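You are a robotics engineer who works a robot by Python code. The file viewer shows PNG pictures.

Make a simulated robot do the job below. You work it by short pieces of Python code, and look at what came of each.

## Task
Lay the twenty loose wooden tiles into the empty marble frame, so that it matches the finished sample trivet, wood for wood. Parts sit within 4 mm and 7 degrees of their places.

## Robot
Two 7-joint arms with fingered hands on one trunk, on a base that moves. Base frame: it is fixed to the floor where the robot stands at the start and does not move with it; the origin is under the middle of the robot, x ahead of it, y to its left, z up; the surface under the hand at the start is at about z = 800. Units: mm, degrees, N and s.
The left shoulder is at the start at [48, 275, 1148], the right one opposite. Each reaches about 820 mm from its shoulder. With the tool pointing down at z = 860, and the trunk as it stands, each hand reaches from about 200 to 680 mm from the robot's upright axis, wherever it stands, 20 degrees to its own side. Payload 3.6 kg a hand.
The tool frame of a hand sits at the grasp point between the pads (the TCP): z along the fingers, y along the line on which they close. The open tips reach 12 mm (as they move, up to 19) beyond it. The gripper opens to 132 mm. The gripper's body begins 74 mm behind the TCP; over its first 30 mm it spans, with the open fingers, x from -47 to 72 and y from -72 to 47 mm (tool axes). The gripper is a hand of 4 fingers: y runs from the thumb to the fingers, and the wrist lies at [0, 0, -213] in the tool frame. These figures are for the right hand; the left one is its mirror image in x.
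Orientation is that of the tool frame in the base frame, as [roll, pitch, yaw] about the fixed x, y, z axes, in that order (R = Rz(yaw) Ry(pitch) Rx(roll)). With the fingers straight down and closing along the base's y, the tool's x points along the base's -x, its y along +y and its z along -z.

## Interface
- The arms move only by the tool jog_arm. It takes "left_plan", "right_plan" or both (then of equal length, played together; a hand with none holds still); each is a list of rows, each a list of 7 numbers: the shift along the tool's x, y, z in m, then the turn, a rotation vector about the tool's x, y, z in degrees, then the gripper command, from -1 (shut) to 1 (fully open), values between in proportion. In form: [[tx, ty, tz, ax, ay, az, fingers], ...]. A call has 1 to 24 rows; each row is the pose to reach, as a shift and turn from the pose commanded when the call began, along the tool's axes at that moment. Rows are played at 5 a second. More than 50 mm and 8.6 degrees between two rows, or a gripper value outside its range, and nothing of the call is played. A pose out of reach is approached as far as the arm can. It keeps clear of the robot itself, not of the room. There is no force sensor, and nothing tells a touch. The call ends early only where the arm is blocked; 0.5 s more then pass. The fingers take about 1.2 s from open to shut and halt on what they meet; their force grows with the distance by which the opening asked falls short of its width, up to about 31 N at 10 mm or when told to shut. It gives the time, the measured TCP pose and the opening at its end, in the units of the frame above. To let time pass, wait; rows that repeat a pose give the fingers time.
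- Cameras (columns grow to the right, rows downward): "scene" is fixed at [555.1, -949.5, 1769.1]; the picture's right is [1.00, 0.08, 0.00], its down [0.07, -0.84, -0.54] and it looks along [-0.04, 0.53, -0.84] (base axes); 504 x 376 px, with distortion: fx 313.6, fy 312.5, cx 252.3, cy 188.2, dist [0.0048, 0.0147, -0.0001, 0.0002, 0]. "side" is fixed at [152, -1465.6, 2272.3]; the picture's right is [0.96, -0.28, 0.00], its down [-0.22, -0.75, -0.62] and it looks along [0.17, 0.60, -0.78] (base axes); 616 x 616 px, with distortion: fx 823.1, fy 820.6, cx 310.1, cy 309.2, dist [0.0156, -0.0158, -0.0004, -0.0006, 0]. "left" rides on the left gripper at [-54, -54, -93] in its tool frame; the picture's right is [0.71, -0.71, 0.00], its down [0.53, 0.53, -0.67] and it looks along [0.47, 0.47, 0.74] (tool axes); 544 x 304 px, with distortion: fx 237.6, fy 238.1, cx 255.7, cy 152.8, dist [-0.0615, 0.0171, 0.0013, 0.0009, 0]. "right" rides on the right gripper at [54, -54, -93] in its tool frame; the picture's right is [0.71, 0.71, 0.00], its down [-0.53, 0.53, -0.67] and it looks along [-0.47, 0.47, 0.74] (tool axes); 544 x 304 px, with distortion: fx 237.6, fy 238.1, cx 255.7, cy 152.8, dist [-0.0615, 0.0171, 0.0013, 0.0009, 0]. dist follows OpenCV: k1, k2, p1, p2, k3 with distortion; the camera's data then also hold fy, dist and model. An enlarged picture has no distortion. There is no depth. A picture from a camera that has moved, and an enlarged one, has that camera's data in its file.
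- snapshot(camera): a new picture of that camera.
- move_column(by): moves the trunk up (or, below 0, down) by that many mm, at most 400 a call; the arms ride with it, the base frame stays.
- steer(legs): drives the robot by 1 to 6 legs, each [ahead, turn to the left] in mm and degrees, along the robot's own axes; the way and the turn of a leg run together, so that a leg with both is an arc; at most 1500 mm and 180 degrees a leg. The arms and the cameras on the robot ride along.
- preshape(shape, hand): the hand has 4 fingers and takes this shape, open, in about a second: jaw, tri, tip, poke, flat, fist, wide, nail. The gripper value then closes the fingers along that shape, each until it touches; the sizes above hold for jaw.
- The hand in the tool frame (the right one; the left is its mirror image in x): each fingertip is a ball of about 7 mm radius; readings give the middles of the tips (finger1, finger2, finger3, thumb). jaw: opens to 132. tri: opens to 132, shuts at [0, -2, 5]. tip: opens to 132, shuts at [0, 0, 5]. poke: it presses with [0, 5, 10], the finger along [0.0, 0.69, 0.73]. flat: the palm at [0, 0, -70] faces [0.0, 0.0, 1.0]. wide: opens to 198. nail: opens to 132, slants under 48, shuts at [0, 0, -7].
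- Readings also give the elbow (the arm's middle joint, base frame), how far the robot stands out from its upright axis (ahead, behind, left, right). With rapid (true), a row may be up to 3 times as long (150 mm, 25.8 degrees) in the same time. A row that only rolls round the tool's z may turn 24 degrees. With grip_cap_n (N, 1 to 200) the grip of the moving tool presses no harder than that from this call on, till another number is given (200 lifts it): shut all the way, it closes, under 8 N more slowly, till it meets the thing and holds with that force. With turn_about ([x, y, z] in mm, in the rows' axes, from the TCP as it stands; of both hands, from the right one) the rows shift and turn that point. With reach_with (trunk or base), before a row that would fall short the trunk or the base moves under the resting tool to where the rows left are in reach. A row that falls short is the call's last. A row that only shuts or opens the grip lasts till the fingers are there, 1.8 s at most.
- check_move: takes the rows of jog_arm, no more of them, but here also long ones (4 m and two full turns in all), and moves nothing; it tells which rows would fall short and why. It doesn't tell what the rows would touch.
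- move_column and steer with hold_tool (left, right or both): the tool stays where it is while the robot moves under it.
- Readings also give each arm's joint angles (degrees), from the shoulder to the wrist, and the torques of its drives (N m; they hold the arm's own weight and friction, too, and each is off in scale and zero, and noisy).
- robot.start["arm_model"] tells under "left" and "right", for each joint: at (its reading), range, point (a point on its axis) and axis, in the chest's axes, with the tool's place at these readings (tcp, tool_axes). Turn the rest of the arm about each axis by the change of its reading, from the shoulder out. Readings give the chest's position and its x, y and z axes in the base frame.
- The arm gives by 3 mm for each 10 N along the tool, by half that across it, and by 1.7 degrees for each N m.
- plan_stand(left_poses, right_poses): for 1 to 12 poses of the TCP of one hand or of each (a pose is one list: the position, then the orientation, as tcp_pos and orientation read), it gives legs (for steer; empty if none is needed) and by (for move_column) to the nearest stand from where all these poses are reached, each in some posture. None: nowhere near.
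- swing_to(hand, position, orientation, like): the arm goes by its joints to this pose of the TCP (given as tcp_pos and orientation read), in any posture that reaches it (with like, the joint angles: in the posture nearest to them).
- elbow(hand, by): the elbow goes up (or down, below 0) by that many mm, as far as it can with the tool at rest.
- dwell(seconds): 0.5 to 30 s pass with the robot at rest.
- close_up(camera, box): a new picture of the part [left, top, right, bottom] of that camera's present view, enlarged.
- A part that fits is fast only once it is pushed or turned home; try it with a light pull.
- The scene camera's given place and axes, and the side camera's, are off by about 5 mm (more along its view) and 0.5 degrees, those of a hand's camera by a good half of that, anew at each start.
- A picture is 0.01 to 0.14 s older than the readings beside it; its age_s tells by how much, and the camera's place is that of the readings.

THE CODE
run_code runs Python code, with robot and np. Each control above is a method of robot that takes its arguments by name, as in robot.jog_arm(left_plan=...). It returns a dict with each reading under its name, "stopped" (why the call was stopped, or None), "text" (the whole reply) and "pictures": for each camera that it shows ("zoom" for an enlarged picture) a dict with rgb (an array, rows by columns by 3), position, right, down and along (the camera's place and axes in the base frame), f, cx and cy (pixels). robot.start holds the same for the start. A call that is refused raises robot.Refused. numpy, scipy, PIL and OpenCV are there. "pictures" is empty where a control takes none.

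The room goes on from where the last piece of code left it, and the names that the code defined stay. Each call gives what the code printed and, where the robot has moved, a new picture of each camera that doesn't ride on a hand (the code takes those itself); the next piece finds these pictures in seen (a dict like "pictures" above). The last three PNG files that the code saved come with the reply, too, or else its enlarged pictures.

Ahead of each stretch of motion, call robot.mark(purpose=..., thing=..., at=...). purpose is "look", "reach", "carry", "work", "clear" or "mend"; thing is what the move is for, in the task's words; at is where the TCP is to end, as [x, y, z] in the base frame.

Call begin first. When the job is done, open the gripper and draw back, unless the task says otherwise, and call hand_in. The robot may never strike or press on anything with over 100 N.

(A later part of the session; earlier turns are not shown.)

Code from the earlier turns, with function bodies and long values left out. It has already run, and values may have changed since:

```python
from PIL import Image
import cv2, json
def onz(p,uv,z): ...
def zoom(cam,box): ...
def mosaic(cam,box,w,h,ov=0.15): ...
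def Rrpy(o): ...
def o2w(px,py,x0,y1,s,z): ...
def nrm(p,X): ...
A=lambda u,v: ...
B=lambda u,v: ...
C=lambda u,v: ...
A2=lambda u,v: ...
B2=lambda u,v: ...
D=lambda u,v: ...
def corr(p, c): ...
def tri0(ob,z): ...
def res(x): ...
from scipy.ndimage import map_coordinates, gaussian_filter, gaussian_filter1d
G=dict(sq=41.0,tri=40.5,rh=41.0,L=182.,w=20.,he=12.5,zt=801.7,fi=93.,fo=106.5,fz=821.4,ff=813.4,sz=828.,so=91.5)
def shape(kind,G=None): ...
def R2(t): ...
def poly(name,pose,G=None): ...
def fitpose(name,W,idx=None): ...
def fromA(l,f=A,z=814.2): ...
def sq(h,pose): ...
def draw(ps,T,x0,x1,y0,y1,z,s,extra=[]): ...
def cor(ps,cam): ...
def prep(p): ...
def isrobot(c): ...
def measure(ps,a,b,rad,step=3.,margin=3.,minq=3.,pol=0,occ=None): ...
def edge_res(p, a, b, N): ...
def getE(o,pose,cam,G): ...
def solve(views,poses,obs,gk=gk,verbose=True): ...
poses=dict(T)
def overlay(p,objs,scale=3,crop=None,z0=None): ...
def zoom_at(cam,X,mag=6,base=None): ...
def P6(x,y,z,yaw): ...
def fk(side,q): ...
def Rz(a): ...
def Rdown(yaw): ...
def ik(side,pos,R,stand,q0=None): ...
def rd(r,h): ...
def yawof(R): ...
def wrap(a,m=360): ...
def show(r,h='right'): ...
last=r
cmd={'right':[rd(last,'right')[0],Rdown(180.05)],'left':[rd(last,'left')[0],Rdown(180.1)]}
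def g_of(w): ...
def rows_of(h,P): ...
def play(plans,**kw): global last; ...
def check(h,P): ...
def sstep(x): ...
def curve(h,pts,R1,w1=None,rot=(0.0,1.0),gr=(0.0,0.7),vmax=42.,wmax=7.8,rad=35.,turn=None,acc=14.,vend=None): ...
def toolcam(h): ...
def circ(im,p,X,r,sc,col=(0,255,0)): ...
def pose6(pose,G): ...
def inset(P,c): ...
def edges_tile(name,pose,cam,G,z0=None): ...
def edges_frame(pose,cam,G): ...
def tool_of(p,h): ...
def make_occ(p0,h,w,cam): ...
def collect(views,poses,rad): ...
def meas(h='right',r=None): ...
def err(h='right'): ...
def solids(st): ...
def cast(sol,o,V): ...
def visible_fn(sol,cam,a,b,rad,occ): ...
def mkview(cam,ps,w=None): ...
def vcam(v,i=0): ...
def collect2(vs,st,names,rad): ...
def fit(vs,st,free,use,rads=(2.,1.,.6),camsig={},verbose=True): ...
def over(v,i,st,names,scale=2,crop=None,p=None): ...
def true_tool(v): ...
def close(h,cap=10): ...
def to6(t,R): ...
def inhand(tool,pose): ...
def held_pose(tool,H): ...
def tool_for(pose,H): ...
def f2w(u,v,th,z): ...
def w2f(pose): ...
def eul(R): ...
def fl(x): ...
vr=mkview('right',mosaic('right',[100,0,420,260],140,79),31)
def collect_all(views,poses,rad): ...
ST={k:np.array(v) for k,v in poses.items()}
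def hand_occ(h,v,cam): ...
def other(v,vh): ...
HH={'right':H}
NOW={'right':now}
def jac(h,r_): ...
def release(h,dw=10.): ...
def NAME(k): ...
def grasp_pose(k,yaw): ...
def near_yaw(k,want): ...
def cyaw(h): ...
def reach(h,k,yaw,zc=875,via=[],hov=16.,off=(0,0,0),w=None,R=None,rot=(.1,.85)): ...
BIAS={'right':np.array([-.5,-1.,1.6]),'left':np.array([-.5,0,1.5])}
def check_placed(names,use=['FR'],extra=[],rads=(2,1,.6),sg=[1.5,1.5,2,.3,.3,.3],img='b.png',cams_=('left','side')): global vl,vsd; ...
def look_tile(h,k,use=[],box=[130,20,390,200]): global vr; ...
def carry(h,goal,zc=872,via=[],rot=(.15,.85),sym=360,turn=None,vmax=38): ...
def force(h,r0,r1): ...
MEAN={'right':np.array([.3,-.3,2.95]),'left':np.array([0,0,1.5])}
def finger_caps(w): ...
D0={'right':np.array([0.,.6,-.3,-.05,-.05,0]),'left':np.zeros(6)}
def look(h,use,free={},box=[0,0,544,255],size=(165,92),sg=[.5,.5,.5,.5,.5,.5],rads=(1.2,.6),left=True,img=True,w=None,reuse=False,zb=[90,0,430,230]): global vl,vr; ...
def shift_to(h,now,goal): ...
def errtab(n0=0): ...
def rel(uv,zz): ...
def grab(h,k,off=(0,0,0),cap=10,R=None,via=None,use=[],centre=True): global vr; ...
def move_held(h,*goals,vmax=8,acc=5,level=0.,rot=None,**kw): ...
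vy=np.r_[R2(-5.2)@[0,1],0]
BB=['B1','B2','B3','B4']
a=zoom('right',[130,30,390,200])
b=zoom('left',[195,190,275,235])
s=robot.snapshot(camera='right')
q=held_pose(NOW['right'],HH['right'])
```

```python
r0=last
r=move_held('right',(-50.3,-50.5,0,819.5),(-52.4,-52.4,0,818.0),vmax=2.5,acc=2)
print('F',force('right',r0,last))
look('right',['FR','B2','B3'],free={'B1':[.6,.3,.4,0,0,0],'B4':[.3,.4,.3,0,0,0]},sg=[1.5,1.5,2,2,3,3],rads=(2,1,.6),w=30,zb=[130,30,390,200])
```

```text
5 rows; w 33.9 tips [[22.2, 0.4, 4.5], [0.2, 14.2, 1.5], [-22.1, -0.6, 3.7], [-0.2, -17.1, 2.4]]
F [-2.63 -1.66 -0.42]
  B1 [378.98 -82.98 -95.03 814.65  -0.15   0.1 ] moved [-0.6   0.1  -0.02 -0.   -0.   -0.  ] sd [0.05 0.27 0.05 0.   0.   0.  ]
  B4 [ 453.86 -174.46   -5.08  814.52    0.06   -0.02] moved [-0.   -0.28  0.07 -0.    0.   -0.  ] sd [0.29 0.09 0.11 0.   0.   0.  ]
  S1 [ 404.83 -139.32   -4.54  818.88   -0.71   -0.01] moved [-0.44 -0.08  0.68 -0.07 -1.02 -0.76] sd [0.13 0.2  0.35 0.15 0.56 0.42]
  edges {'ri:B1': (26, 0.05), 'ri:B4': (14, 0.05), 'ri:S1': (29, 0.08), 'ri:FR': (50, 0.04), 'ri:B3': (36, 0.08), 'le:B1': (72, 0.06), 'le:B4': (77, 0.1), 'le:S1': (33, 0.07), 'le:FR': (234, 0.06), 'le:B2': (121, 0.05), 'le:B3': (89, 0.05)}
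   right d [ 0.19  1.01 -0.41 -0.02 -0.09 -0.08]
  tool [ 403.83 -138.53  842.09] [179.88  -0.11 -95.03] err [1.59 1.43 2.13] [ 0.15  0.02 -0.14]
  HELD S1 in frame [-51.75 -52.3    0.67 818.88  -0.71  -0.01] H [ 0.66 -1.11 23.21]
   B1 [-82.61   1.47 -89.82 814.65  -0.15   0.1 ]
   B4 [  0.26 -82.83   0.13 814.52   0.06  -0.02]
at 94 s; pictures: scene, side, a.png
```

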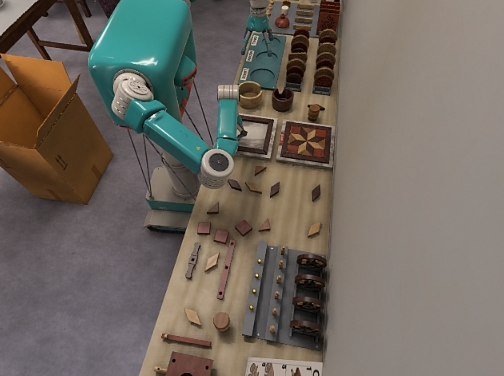

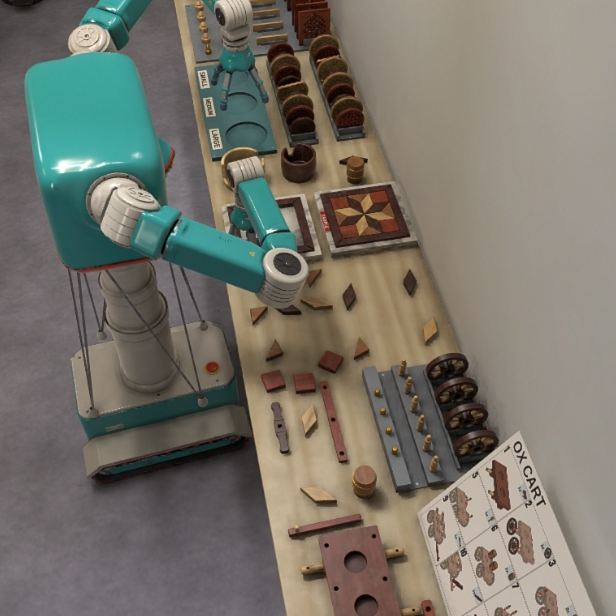

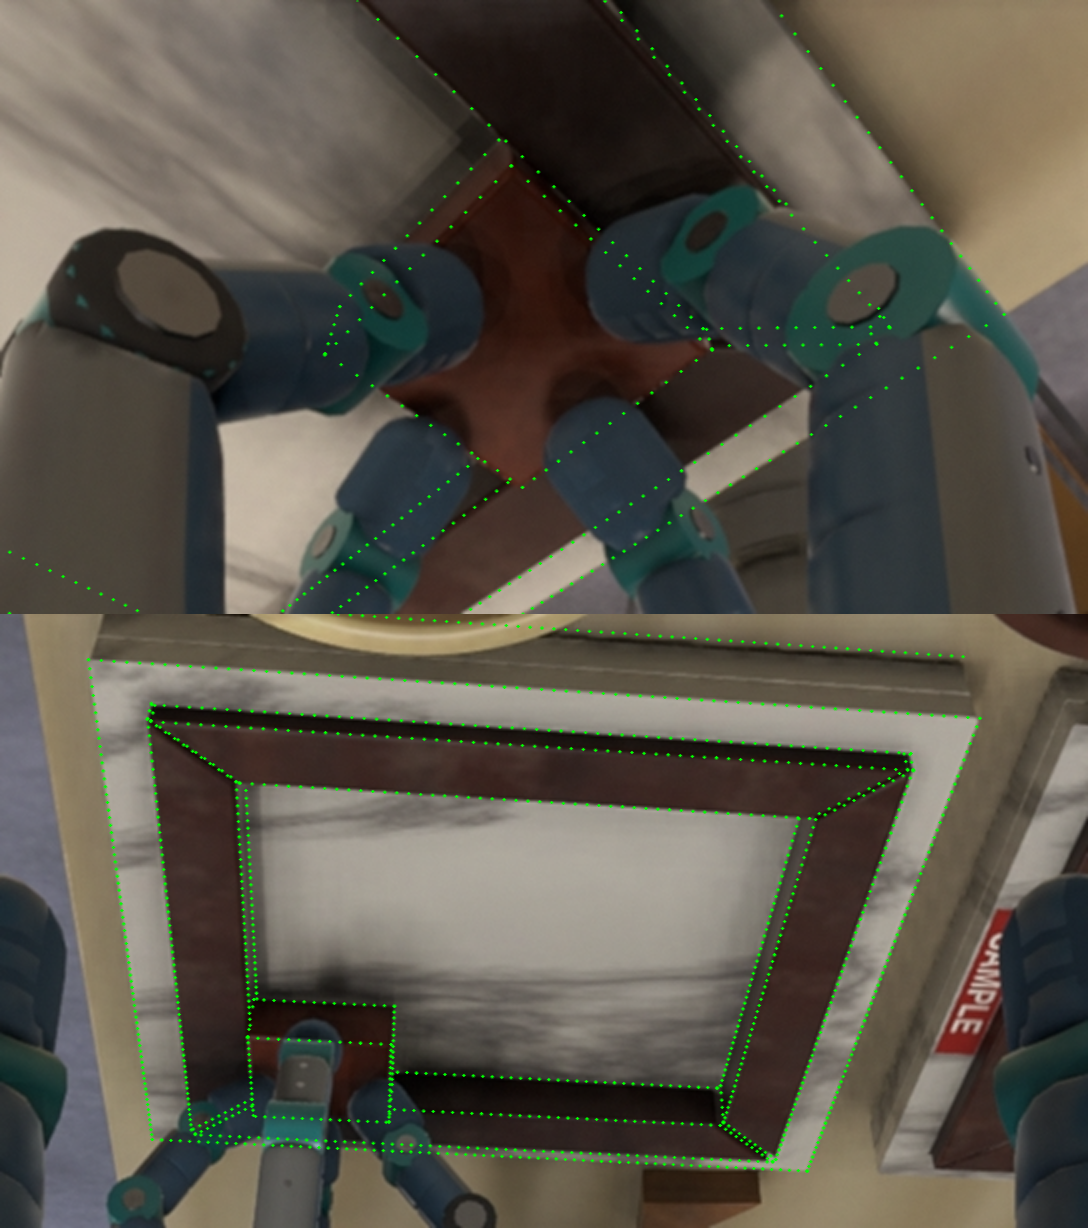

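```python
GZ=15.8; BIAS['right']=np.array([.6,.3,2.0])
release('right',dw=14)
reach('right','S4',near_yaw('S4',290),w=52,zc=865,hov=17)
look_tile('right','S4',['T4','S3'],box=[100,0,420,240])
check_placed(['S1','B1','B4'],use=['FR','B2','B3'],cams_=('left',),sg=[1,1,1,.2,.2,.2])
```

```text
15 rows
t 98.6 stop None right tcp [486.2, -500.7, 833.5] [-180.0, 0.2, -44.8] w 50.9 q [43.3, 91.3, -58.5, 103.0, -89.4, 69.9, -21.9]
   tips [[32.2, 0.7, 5.1], [-0.4, 31.9, 5.1], [-32.2, 0.2, 4.1], [0.9, -31.8, 5.4]] base [95.4, -6.1, 0.1] chest [106.4, 0.1, 1124.4]
  S4 [ 488.77 -501.68   45.12] moved [ 1.23  0.08 -0.18] sd [0.18 0.14 0.27]
  edges {'ri:S4': (67, 0.02), 'ri:T4': (7, 0.41), 'ri:S3': (45, 0.09)}
   right d [-0.2   1.65 -0.34 -0.17 -0.04  0.07]
  tool [ 486.69 -500.56  835.14] [179.89   0.2  -45.04] err [-0.24  1.5   2.34]
  S1 [ 404.87 -138.58   -4.79  814.49   -0.01   -0.03] moved [ 0.04  0.74 -0.25 -0.03 -0.01 -0.03] sd [0.1  0.32 0.33 0.19 0.16 0.18]
  B1 [378.93 -82.66 -95.1  814.67  -0.17   0.13] moved [-0.06  0.31 -0.07  0.02 -0.02  0.03] sd [0.1  0.56 0.07 0.2  0.19 0.2 ]
  B4 [ 452.83 -174.37   -5.32  814.49    0.04   -0.02] moved [-1.02  0.09 -0.24 -0.04 -0.02  0.01] sd [0.5  0.34 0.33 0.19 0.18 0.19]
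  edges {'le:S1': (65, 0.05), 'le:B1': (83, 0.03), 'le:B4': (113, 0.05), 'le:FR': (255, 0.06), 'le:B2': (123, 0.05), 'le:B3': (89, 0.05)}
  PLACED S1 [-51.77 -51.56   0.42 814.49  -0.01  -0.03]
  PLACED B1 [-82.69   1.77 -89.89 814.67  -0.17   0.13]
  PLACED B4 [ -0.76 -82.84  -0.11 814.49   0.04  -0.02]
at 99 s; pictures: scene, side, a.png, b.png
```

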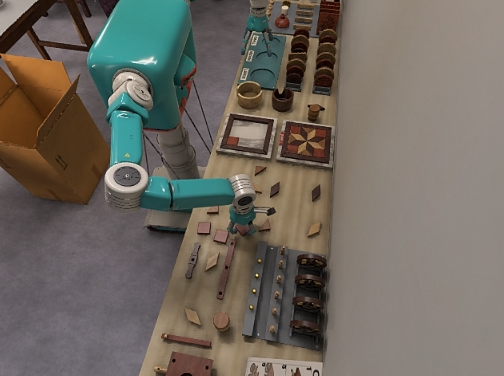

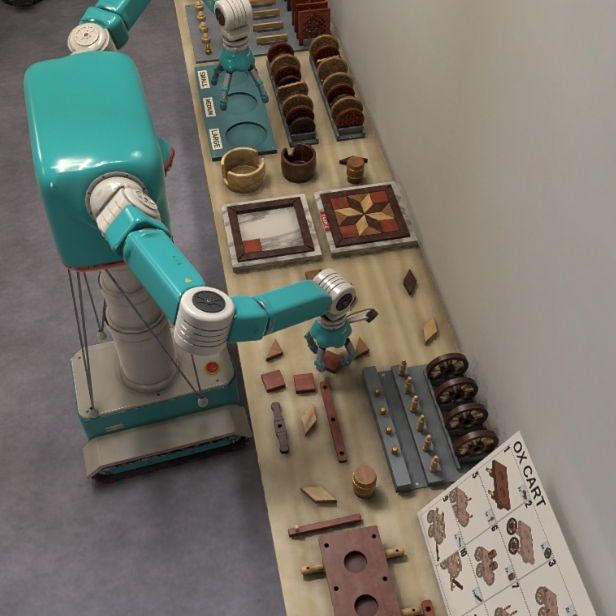

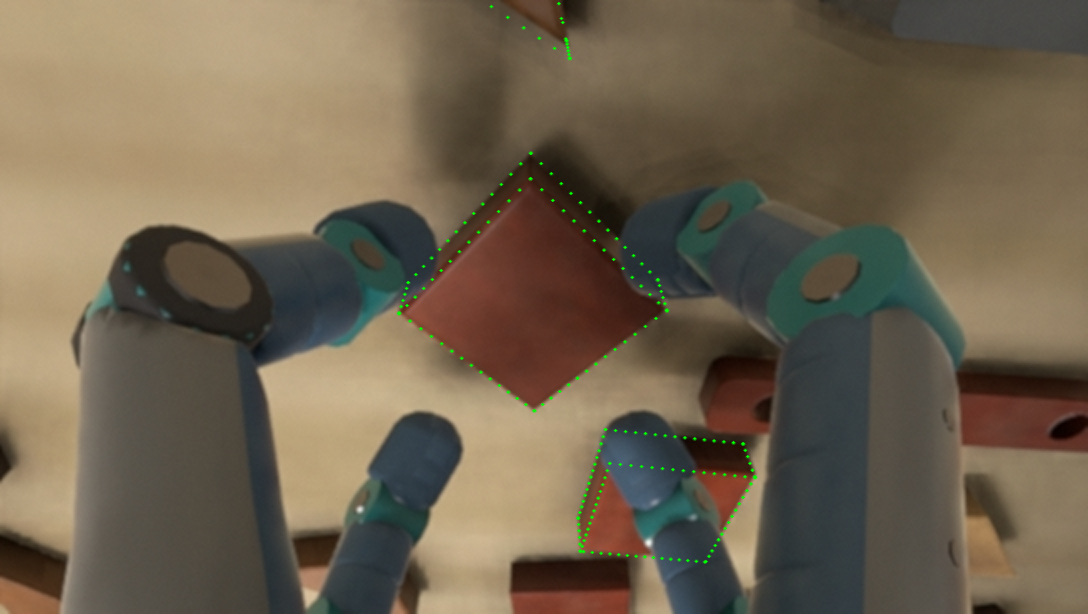

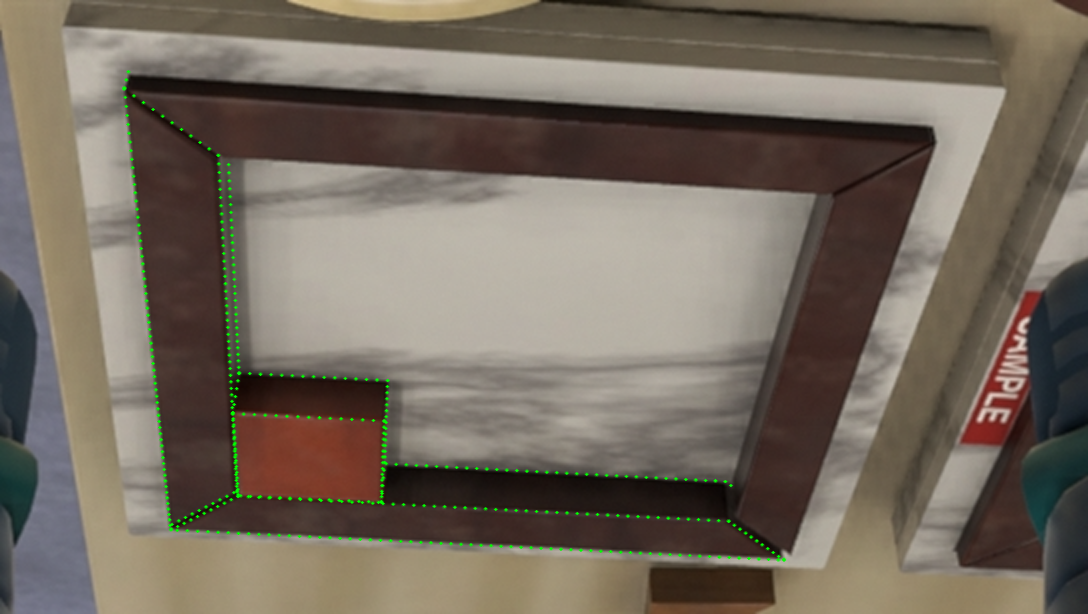

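```python
ST['B1'][:2]=f2w(-82.65,1.1,0,0)[:2]; ST['B4'][:3]=f2w(0.2,-82.8,0,0)[:3]
MEAN['right']=np.array([.5,.8,2.0]); BIAS['right']=MEAN['right'].copy()
grab('right','S4',use=['S3'],cap=6)
carry('right',(49.6,-49.6,0,831.0),sym=90,zc=866)
look('right',['FR']+BB+['S1'],sg=[.8,.8,1.5,1,1,1],rads=(1.5,1,.6),zb=[110,20,410,210])
```

```text
4 rows; at grasp [ 1.05 -0.57 -0.46]
t 101.1 stop None right tcp [489.0, -502.9, 817.2] [179.9, 0.1, -44.4] w 36.4 q [42.4, 89.4, -59.2, 101.4, -90.8, 68.7, -22.6]
   tips [[24.8, 0.0, 4.6], [-0.7, 25.8, 5.2], [-24.8, -0.2, 4.7], [0.0, -24.6, 4.7]] base [95.4, -6.1, 0.1] chest [106.3, 0.1, 1124.4]
  S4 [ 489.62 -503.01   45.02  801.99    0.01    0.01] moved [ 0.31 -1.06 -0.1  -0.01  0.01  0.01] sd [0.4  0.36 0.3  0.1  0.19 0.19]
  edges {'ri:S4': (50, 0.06), 'ri:S3': (5, 0.04)}
   right d [-0.2   0.17 -0.07 -0.01 -0.01 -0.  ]
  H [ 0.67  1.   15.94] tool [ 489.87 -501.8   817.93]
18 rows, yaw 355.3560468664968
t 105.1 stop None right tcp [504.3, -146.9, 845.6] [179.6, 0.1, -4.5] w 36.6 q [66.9, 43.7, -66.4, 110.0, -104.0, 91.4, -8.2]
   tips [[24.8, 0.0, 4.6], [-0.7, 25.8, 5.2], [-24.8, -0.2, 4.7], [0.0, -24.6, 4.7]] base [95.4, -6.1, 0.1] chest [105.5, 0.3, 1125.6]
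  S4 [ 505.42 -146.94   85.35  831.     -0.06    0.18] moved [ 0.1  -0.16  0.54  0.32  0.15 -0.03] sd [0.1  0.17 0.24 0.17 0.32 0.39]
  edges {'ri:S4': (60, 0.1), 'ri:FR': (51, 0.08), 'ri:B1': (36, 0.08), 'ri:B2': (13, 0.27), 'ri:B4': (26, 0.08), 'ri:S1': (9, 0.03), 'le:S4': (32, 0.12), 'le:FR': (230, 0.08), 'le:B1': (90, 0.04), 'le:B2': (97, 0.06), 'le:B3': (89, 0.05), 'le:B4': (65, 0.07), 'le:S1': (65, 0.06)}
   right d [-0.94  2.42  0.35 -0.14 -0.05 -0.01]
  tool [ 504.73 -145.72  846.57] [179.66   0.2   -4.63] err [-0.2  -0.17  1.64] [-0.18  0.2   0.02]
  HELD S4 in frame [ 49.12 -50.75  90.56 831.    -0.06   0.18] H [ 0.85  1.07 15.57]
at 105 s; pictures: scene, side, b.png, a.png
```

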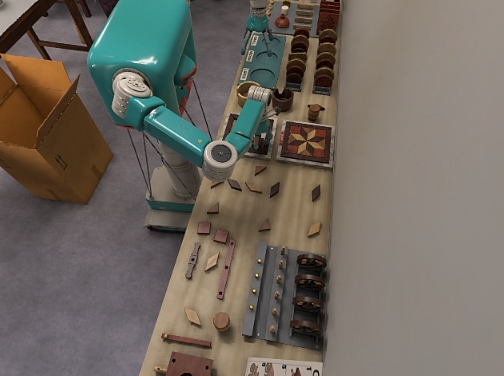

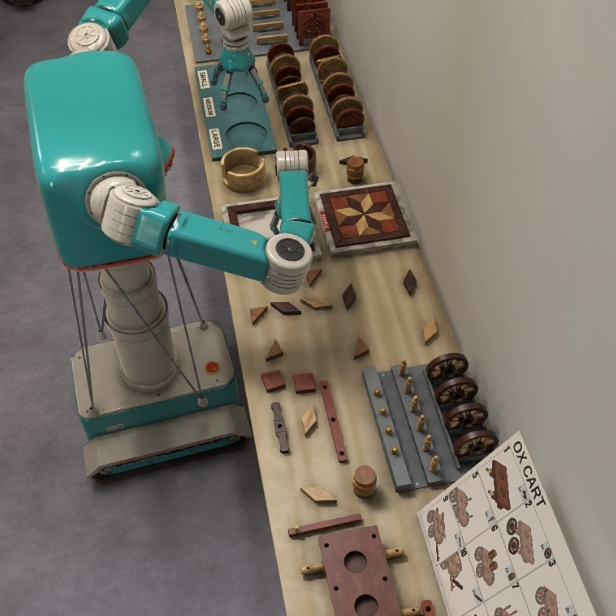

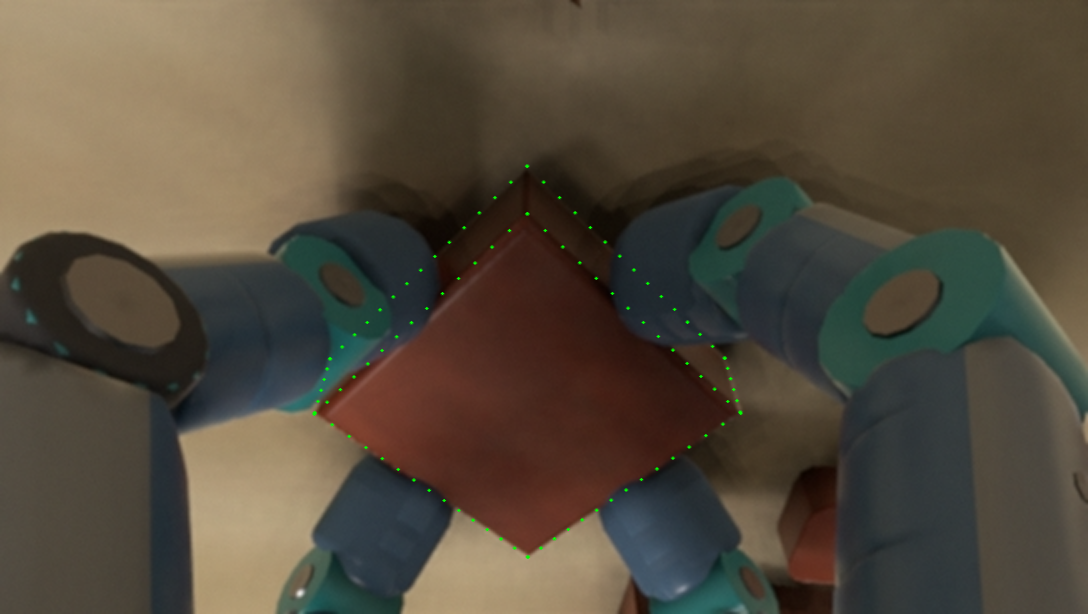

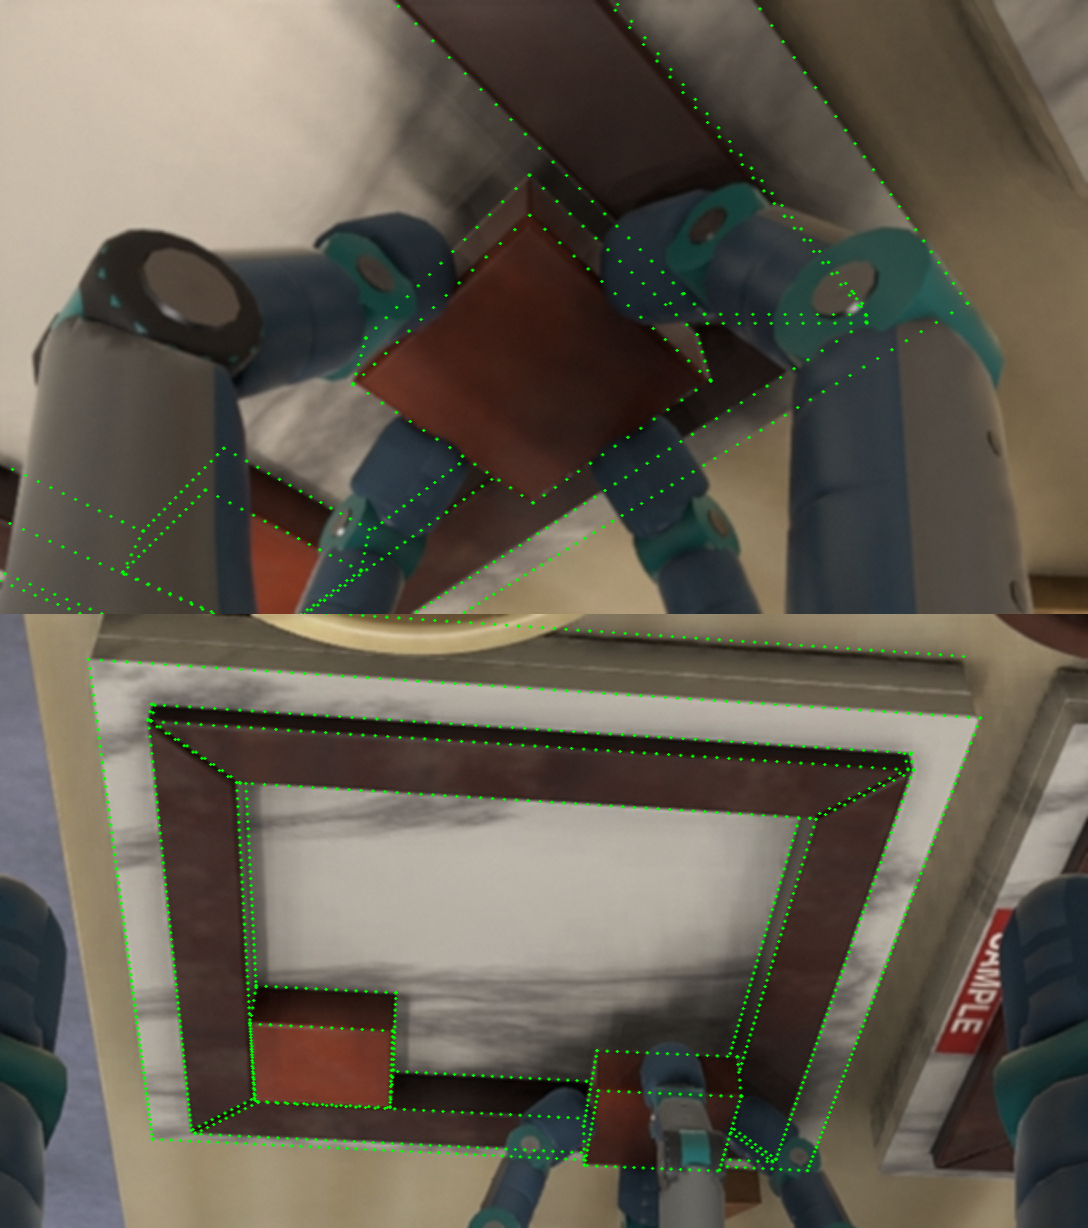

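```python
r0=last
r=move_held('right',(50.0,-50.0,0,825.8),(52.3,-52.3,0,824.7),vmax=2.2,acc=2,grip_cap_n=4)
print('F',force('right',r0,last))
look('right',['FR']+BB+['S1'],sg=[.6,.6,1,1,1,1],zb=[110,20,410,210])
```

```text
5 rows; w 37.1 tips [[25.9, -0.2, 4.6], [-0.7, 25.8, 5.2], [-24.8, -0.2, 4.7], [-0.4, -24.8, 5.1]]
F [0.33 0.01 0.65]
  S4 [ 508.31 -148.03   85.09  825.2    -0.4     0.04] moved [-0.03  0.14  0.2   0.18 -0.3  -0.18] sd [0.1  0.16 0.25 0.17 0.33 0.36]
  edges {'ri:S4': (54, 0.06), 'ri:FR': (50, 0.05), 'ri:B1': (32, 0.09), 'ri:B2': (14, 0.2), 'ri:B4': (28, 0.08), 'ri:S1': (7, 0.04), 'le:S4': (32, 0.13), 'le:FR': (232, 0.08), 'le:B1': (90, 0.04), 'le:B2': (91, 0.06), 'le:B3': (89, 0.05), 'le:B4': (64, 0.05), 'le:S1': (66, 0.06)}
   right d [-0.38  1.48  0.49 -0.08  0.02  0.05]
  tool [ 507.61 -147.01  840.58] [179.64   0.22  -5.1 ] err [-0.18  0.61  1.98] [-0.2   0.23  0.11]
  HELD S4 in frame [ 52.1  -51.57  90.3  825.2   -0.4    0.04] H [ 0.85  0.85 15.38]
at 106 s; pictures: scene, side, a.png
```

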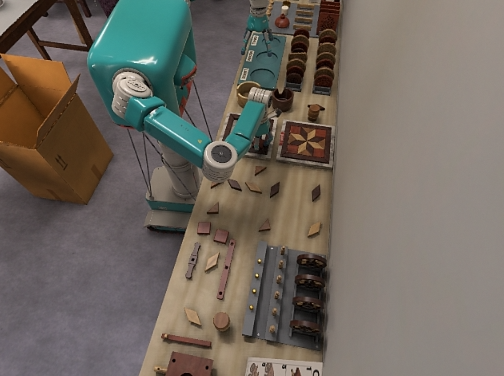

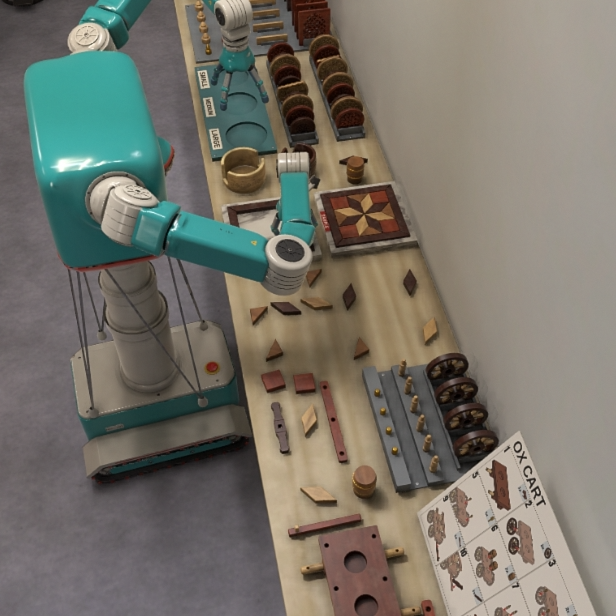

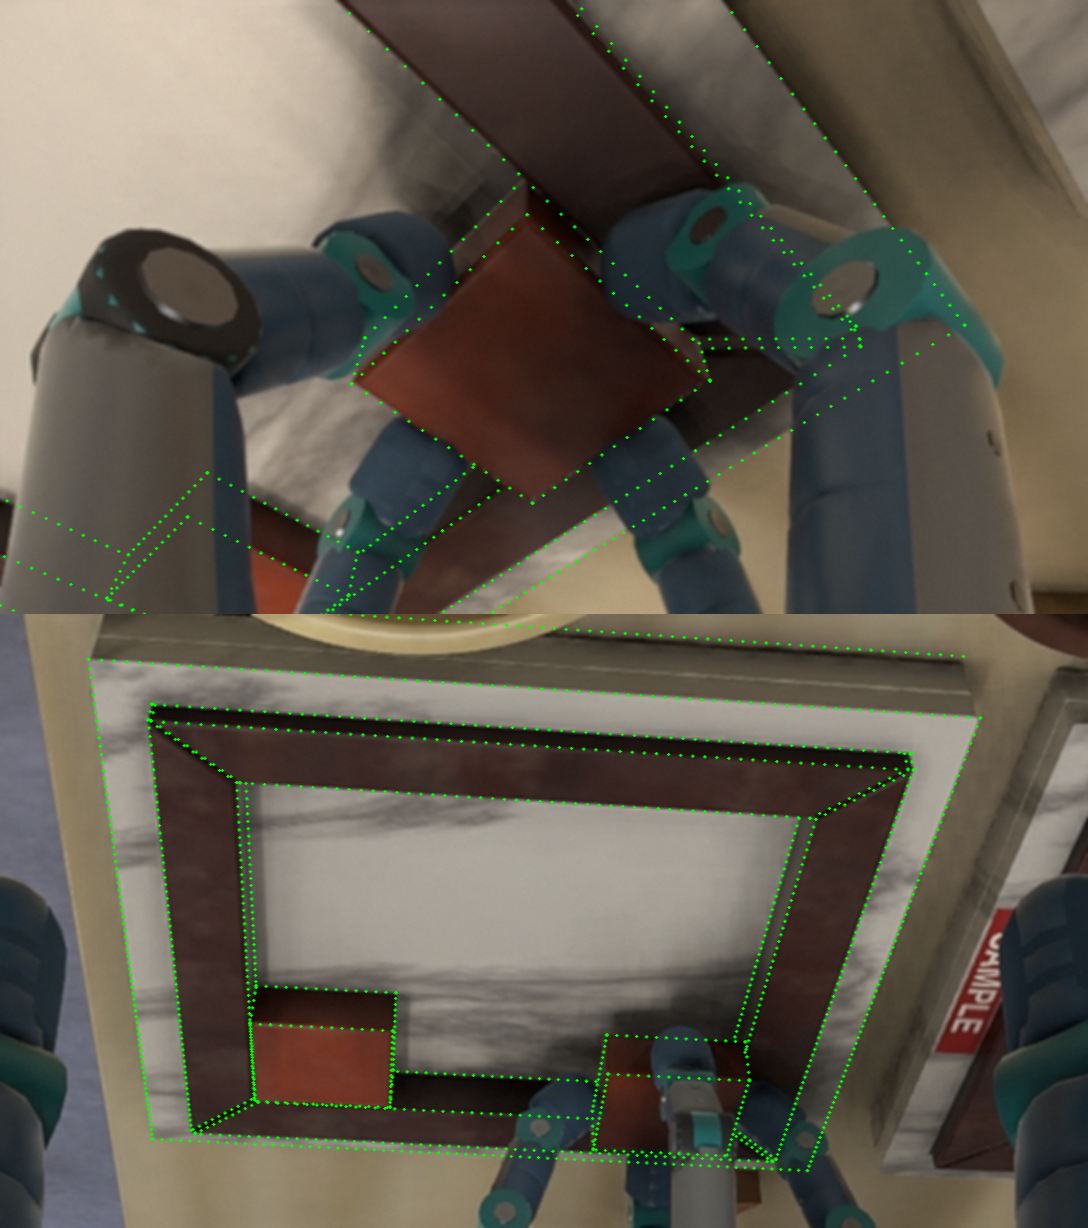

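```python
release('right',dw=10)
reach('right','S2',near_yaw('S2',355),w=51,zc=865,hov=17)
look_tile('right','S2',['S3'],box=[100,0,420,240])
check_placed(['S4','S1','B2','B4'],use=['FR','B1','B3'],cams_=('left','side'),sg=[1,1,1,.2,.2,.2])
```

```text
16 rows
t 111.2 stop None right tcp [354.0, -516.8, 834.3] [-179.8, -0.1, 3.2] w 49.6 q [31.1, 114.6, -65.4, 124.8, -87.6, 48.3, -70.1]
   tips [[31.9, -0.4, 5.9], [-0.2, 31.8, 4.7], [-31.9, -0.6, 5.2], [-0.5, -32.0, 6.8]] base [95.4, -6.1, 0.1] chest [105.2, 0.3, 1125.6]
  S2 [ 354.   -514.16    3.43] moved [-1.23  0.26  0.23] sd [0.27 0.18 0.31]
  edges {'ri:S2': (47, 0.14), 'ri:S3': (40, 0.05)}
   right d [-1.18  1.13  1.22 -0.12 -0.12  0.  ]
  tool [ 353.22 -515.17  832.93] [-179.72    0.06    3.05] err [-1.5   0.05  0.13]
  S4 [ 507.64 -148.37   85.69  814.86   -0.23    0.03] moved [-0.68 -0.34  0.6   0.34 -0.23  0.03] sd [0.08 0.09 0.27 0.07 0.16 0.17]
  S1 [ 405.19 -138.28   -4.72  814.69   -0.05   -0.03] moved [ 0.31  0.3   0.07  0.2  -0.04 -0.  ] sd [0.07 0.08 0.21 0.06 0.15 0.17]
  B2 [543.61 -98.69  84.76 814.63  -0.19  -0.49] moved [ 0.06  0.12  0.02  0.   -0.02 -0.05] sd [0.06 0.25 0.04 0.15 0.11 0.19]
  B4 [ 453.   -174.01   -5.51  814.69    0.03    0.12] moved [-0.79  0.41 -0.3   0.21 -0.01  0.13] sd [0.23 0.07 0.09 0.05 0.17 0.06]
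  edges {'le:S4': (77, 0.08), 'le:S1': (70, 0.06), 'le:B2': (109, 0.04), 'le:B4': (101, 0.06), 'le:FR': (255, 0.06), 'le:B1': (83, 0.04), 'le:B3': (89, 0.05), 'si:S4': (50, 0.22), 'si:S1': (57, 0.11), 'si:B2': (88, 0.03), 'si:B4': (93, 0.07), 'si:FR': (207, 0.04), 'si:B1': (54, 0.07), 'si:B3': (120, 0.06)}
  PLACED S4 [ 51.46 -51.97  90.9  814.86  -0.23   0.03]
  PLACED S1 [-51.49 -51.23   0.49 814.69  -0.05  -0.03]
  PLACED B2 [ 82.76   0.77  89.98 814.63  -0.19  -0.49]
  PLACED B4 [ -0.62 -82.47  -0.3  814.69   0.03   0.12]
at 111 s; pictures: scene, side, a.png, b.png
```

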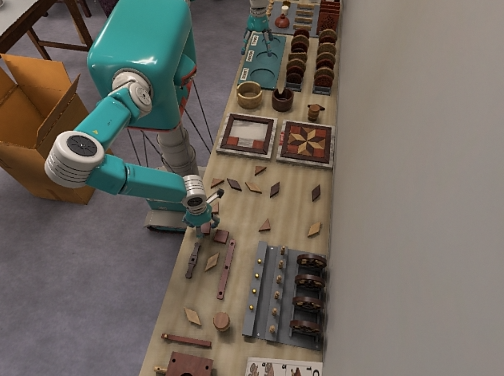

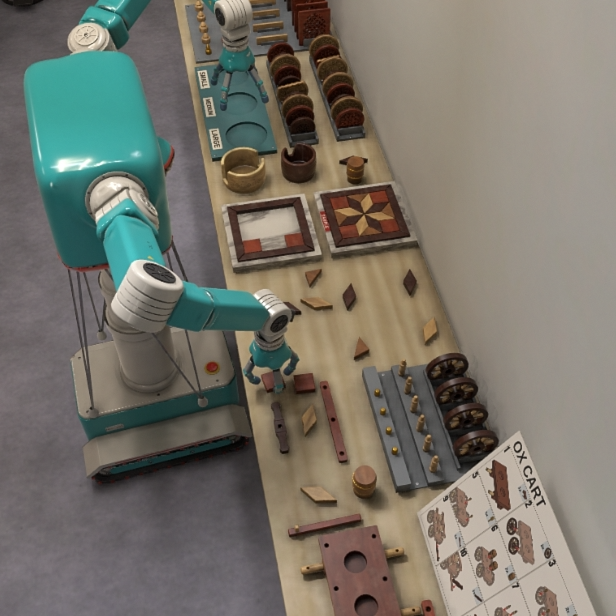

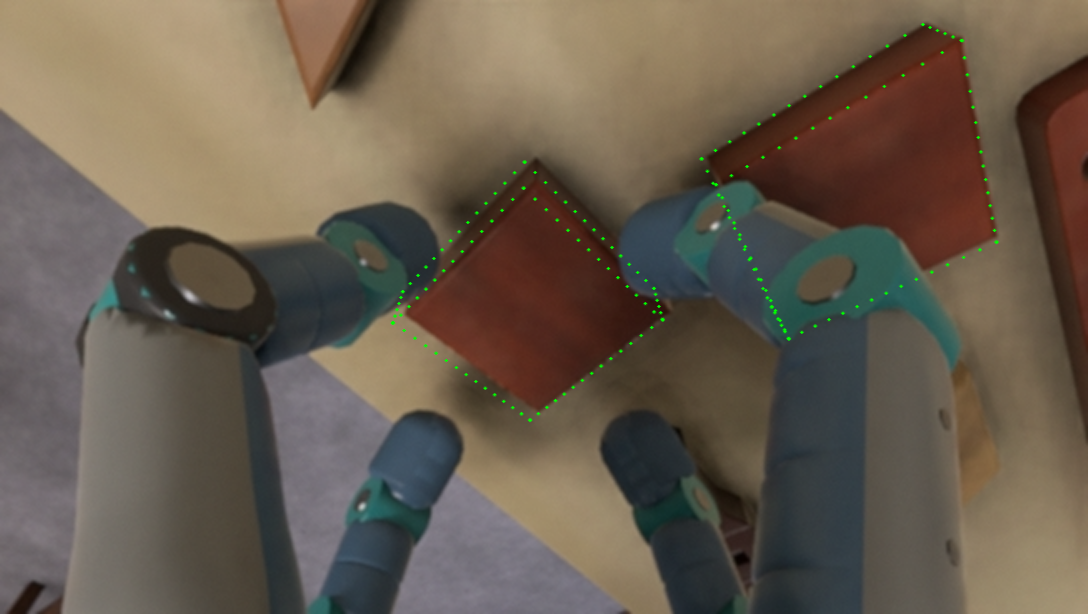

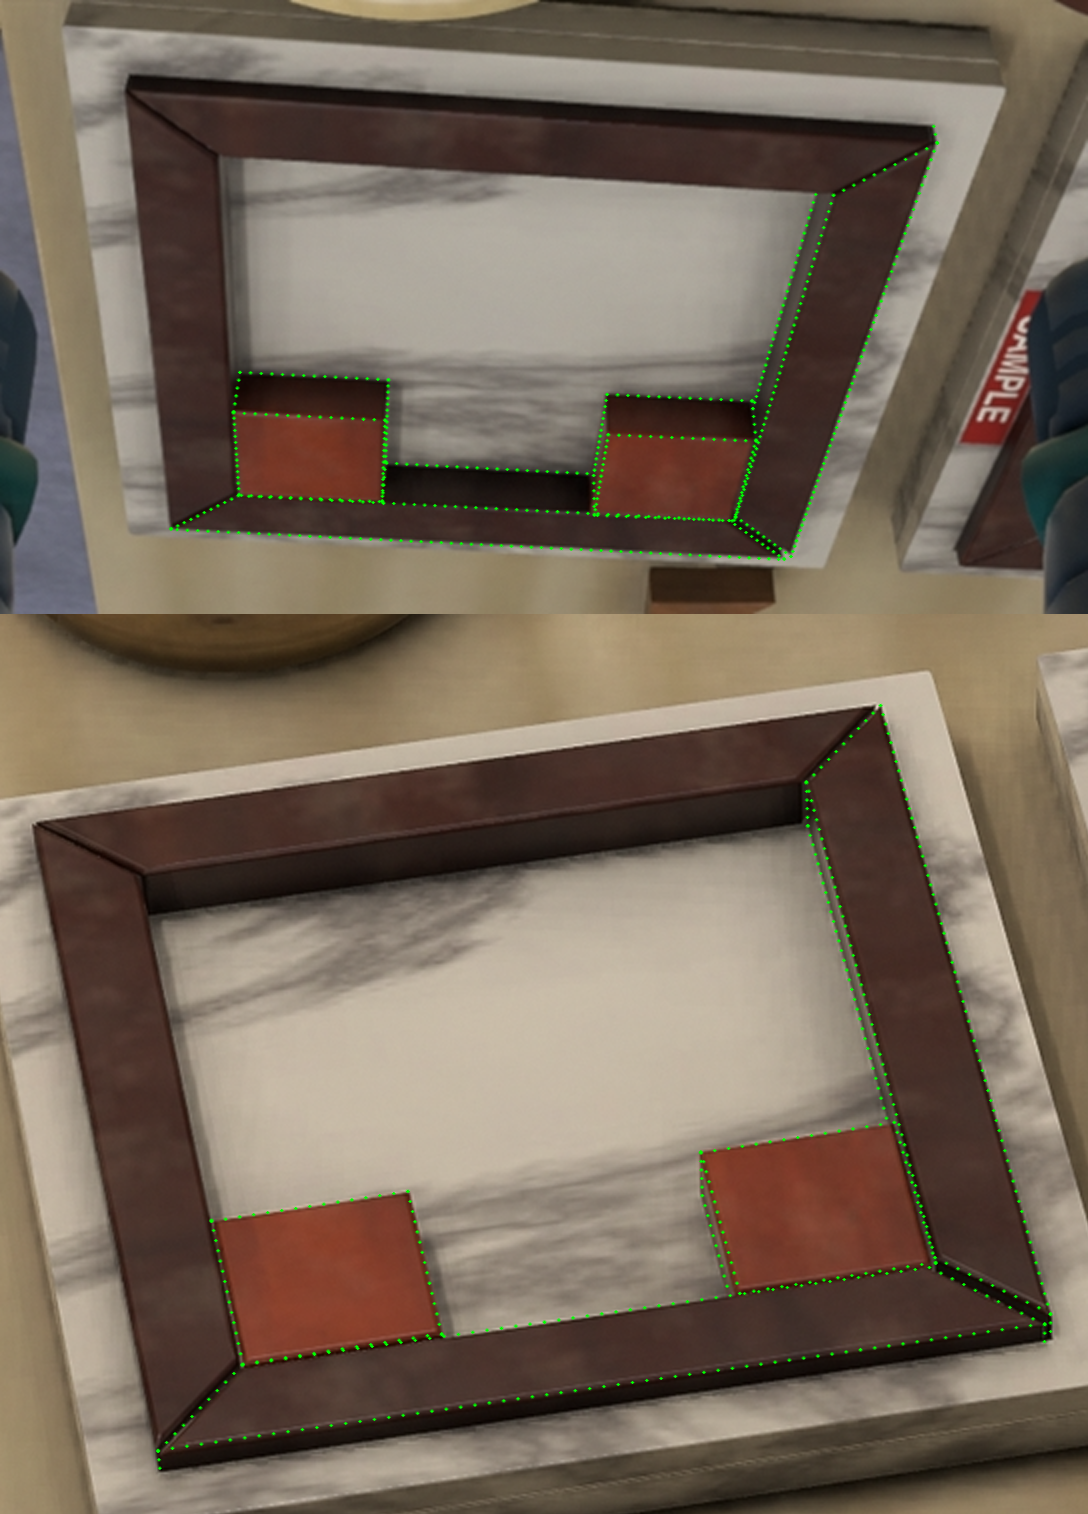

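```python
def prepc(p):
    if '_c' not in p:
        f=prep(p)+6; l=np.log(f); p['_c']=gaussian_filter(np.stack([160*(l[...,0]-l[...,1]),90*(l[...,1]-l[...,2]),12*l[...,1]],-1),(.8,.8,0))
    return p['_c']
_measure=measure
def collect2(vs,st,names,rad):
    sol=solids(st); obs=[]
    for vi,v in enumerate(vs):
        ps=[vcam(v,i) for i in range(len(v['ps']))]; cam=ps[0]['position']
        pc=[{**q,'_f':prepc(p)} for q,p in zip(ps,v['ps'])] if rad>.9 else None
        occ=make_occ(v['ps'][0],v['cam'],v['w'],cam) if v['w'] is not None else v.get('occ')
        for o in names:
            lifted=o!='FR' and len(st[o])>3 and st[o][3]>G['ff']+4
            for ei,(tag,a,b,fr) in enumerate(getE(o,st[o],cam,G)):
                w=1; mg=2.5; stp=2.5 if o!='FR' and o[0]!='B' else 4; chroma=pc is not None and o!='FR'
                if tag[0]=='top' and fr>-0.01: w=.4
                elif tag[0]=='ver':
                    if fr<0.2: continue
                    mg=2.;stp=1.6; chroma=False; w=.7
                elif tag[0] in('bot','fb','ff'):
                    if fr<0.1 or tag[0]=='fb' or (chroma and not lifted): continue
                    w=.25 if not lifted else .7; chroma=False
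                m=measure(pc if chroma else ps,a,b,rad,step=stp,margin=mg,pol=1,occ=visible_fn(sol,cam,a,b,rad,occ),minq=1.5)
                if len(m)>=2: obs.append((vi,o,ei,tag,np.array([x[1] for x in m]),w))
    return obs
def look_tile(h,k,use=[],box=[100,0,420,240],reuse=False):
    global vr
    if not reuse: vr=mkview(h,mosaic(h,box,145,82),last[h+'_gripper_width'])
    vr['d']=D0[h].copy(); ST[k]=np.array(poses[k][:3])
    fit([vr],ST,{k:[.6,.6,.8]},use,rads=(3,1.5,.95,.5)); NOW[h]=true_tool(vr)
    print('  tool',NOW[h][0],eul(NOW[h][1]),'err',NOW[h][0]-cmd[h][0])
    Image.fromarray(over(vr,0,ST,[k]+use,p=zoom(h,[110,20,410,210]))).save('a.png')
look_tile('right','S2',['S3'],reuse=True)
```

```text
S2 [ 356.37 -514.23    3.39] moved [1.14 0.19 0.18] sd [0.24 0.18 0.27]
  edges {'ri:S2': (66, 0.08), 'ri:S3': (41, 0.06)}
   right d [-1.54  1.6   0.67 -0.14 -0.13 -0.01]
  tool [ 352.93 -514.92  833.68] [-179.72    0.08    3.05] err [-1.8   0.3   0.88]
at 111 s; pictures: a.png
```

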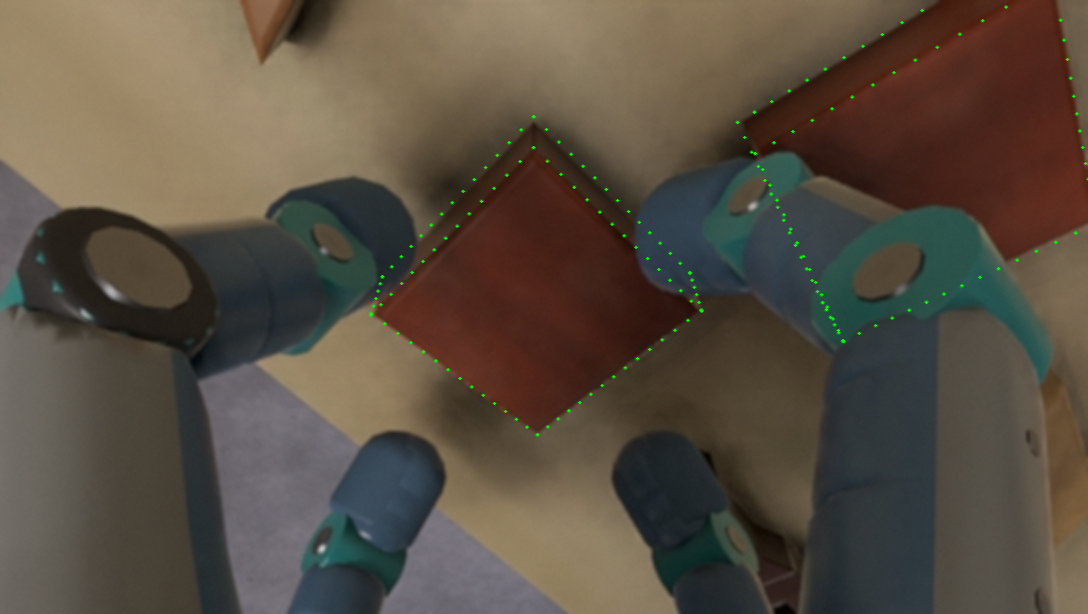

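```python
def blend(h,zb=2.0):
    t,R=NOW[h]; t=t.copy(); t[2]=(t[2]+meas(h)[0][2]+.6+cmd[h][0][2]+zb)/3; NOW[h]=(t,R)
blend('right'); MEAN['right']=np.array([-.6,.3,2.0])
grab('right','S2',use=['S3'],cap=6)
MEAN['right']=np.array([.3,.7,2.0])
carry('right',(49.6,49.6,0,831.0),sym=90,zc=866)
look('right',['FR']+BB+['S1','S4'],sg=[.8,.8,1.5,1,1,1],rads=(1.5,.9,.6),zb=[110,20,410,210])
```

```text
4 rows; at grasp [ 1.09 -0.07  0.14]
t 113.6 stop None right tcp [356.3, -514.9, 817.4] [-179.8, 0.0, 3.6] w 37.4 q [30.1, 111.8, -65.8, 123.5, -90.3, 47.9, -69.1]
   tips [[24.7, -0.5, 4.7], [-0.6, 25.9, 5.2], [-25.1, 0.2, 4.9], [0.0, -24.3, 5.1]] base [95.4, -6.1, 0.1] chest [105.2, 0.3, 1125.6]
  S2 [ 358.6  -515.08    3.19  801.98    0.04   -0.05] moved [ 1.27 -0.36 -0.2  -0.02  0.04 -0.05] sd [0.45 0.37 0.3  0.1  0.19 0.19]
  edges {'ri:S2': (56, 0.03), 'ri:S3': (4, 0.03)}
   right d [-0.2   0.39 -0.16 -0.04 -0.02 -0.  ]
  H [ 1.07  0.9  15.58] tool [ 357.5  -514.3   817.57]
21 rows, yaw 355.2651384022479
t 118.2 stop None right tcp [512.4, -46.6, 845.2] [-179.8, 0.3, -4.9] w 37.4 q [73.3, 27.2, -68.4, 97.3, -104.3, 92.4, -3.3]
   tips [[24.7, -0.5, 4.7], [-0.6, 25.9, 5.2], [-25.1, 0.2, 4.9], [0.0, -24.3, 5.1]] base [95.4, -6.0, 0.1] chest [106.7, 0.6, 1120.5]
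  S2 [512.76 -47.45  -5.34 830.15   0.39   0.09] moved [-0.28 -0.6   0.06 -0.44  0.38 -0.28] sd [0.11 0.14 0.26 0.17 0.32 0.4 ]
  edges {'ri:S2': (61, 0.07), 'ri:FR': (57, 0.01), 'ri:B1': (24, 0.1), 'ri:B2': (9, 0.05), 'ri:B3': (9, 0.06), 'ri:B4': (22, 0.08), 'ri:S1': (97, 0.05), 'ri:S4': (6, 0.03), 'le:S2': (31, 0.13), 'le:FR': (213, 0.08), 'le:B1': (82, 0.04), 'le:B2': (28, 0.06), 'le:B3': (86, 0.04), 'le:B4': (55, 0.07), 'le:S1': (67, 0.06), 'le:S4': (28, 0.08)}
   right d [-1.17  1.9   0.37 -0.06 -0.15  0.02]
  tool [512.15 -45.93 846.38] [-179.82    0.47   -4.93] err [-1.41  0.98  1.8 ] [ 0.04  0.33 -0.2 ]
  HELD S2 in frame [ 47.39  48.99  -0.12 830.15   0.39   0.09] H [ 0.88  1.51 16.22]
at 118 s; pictures: scene, side, b.png, a.png
```

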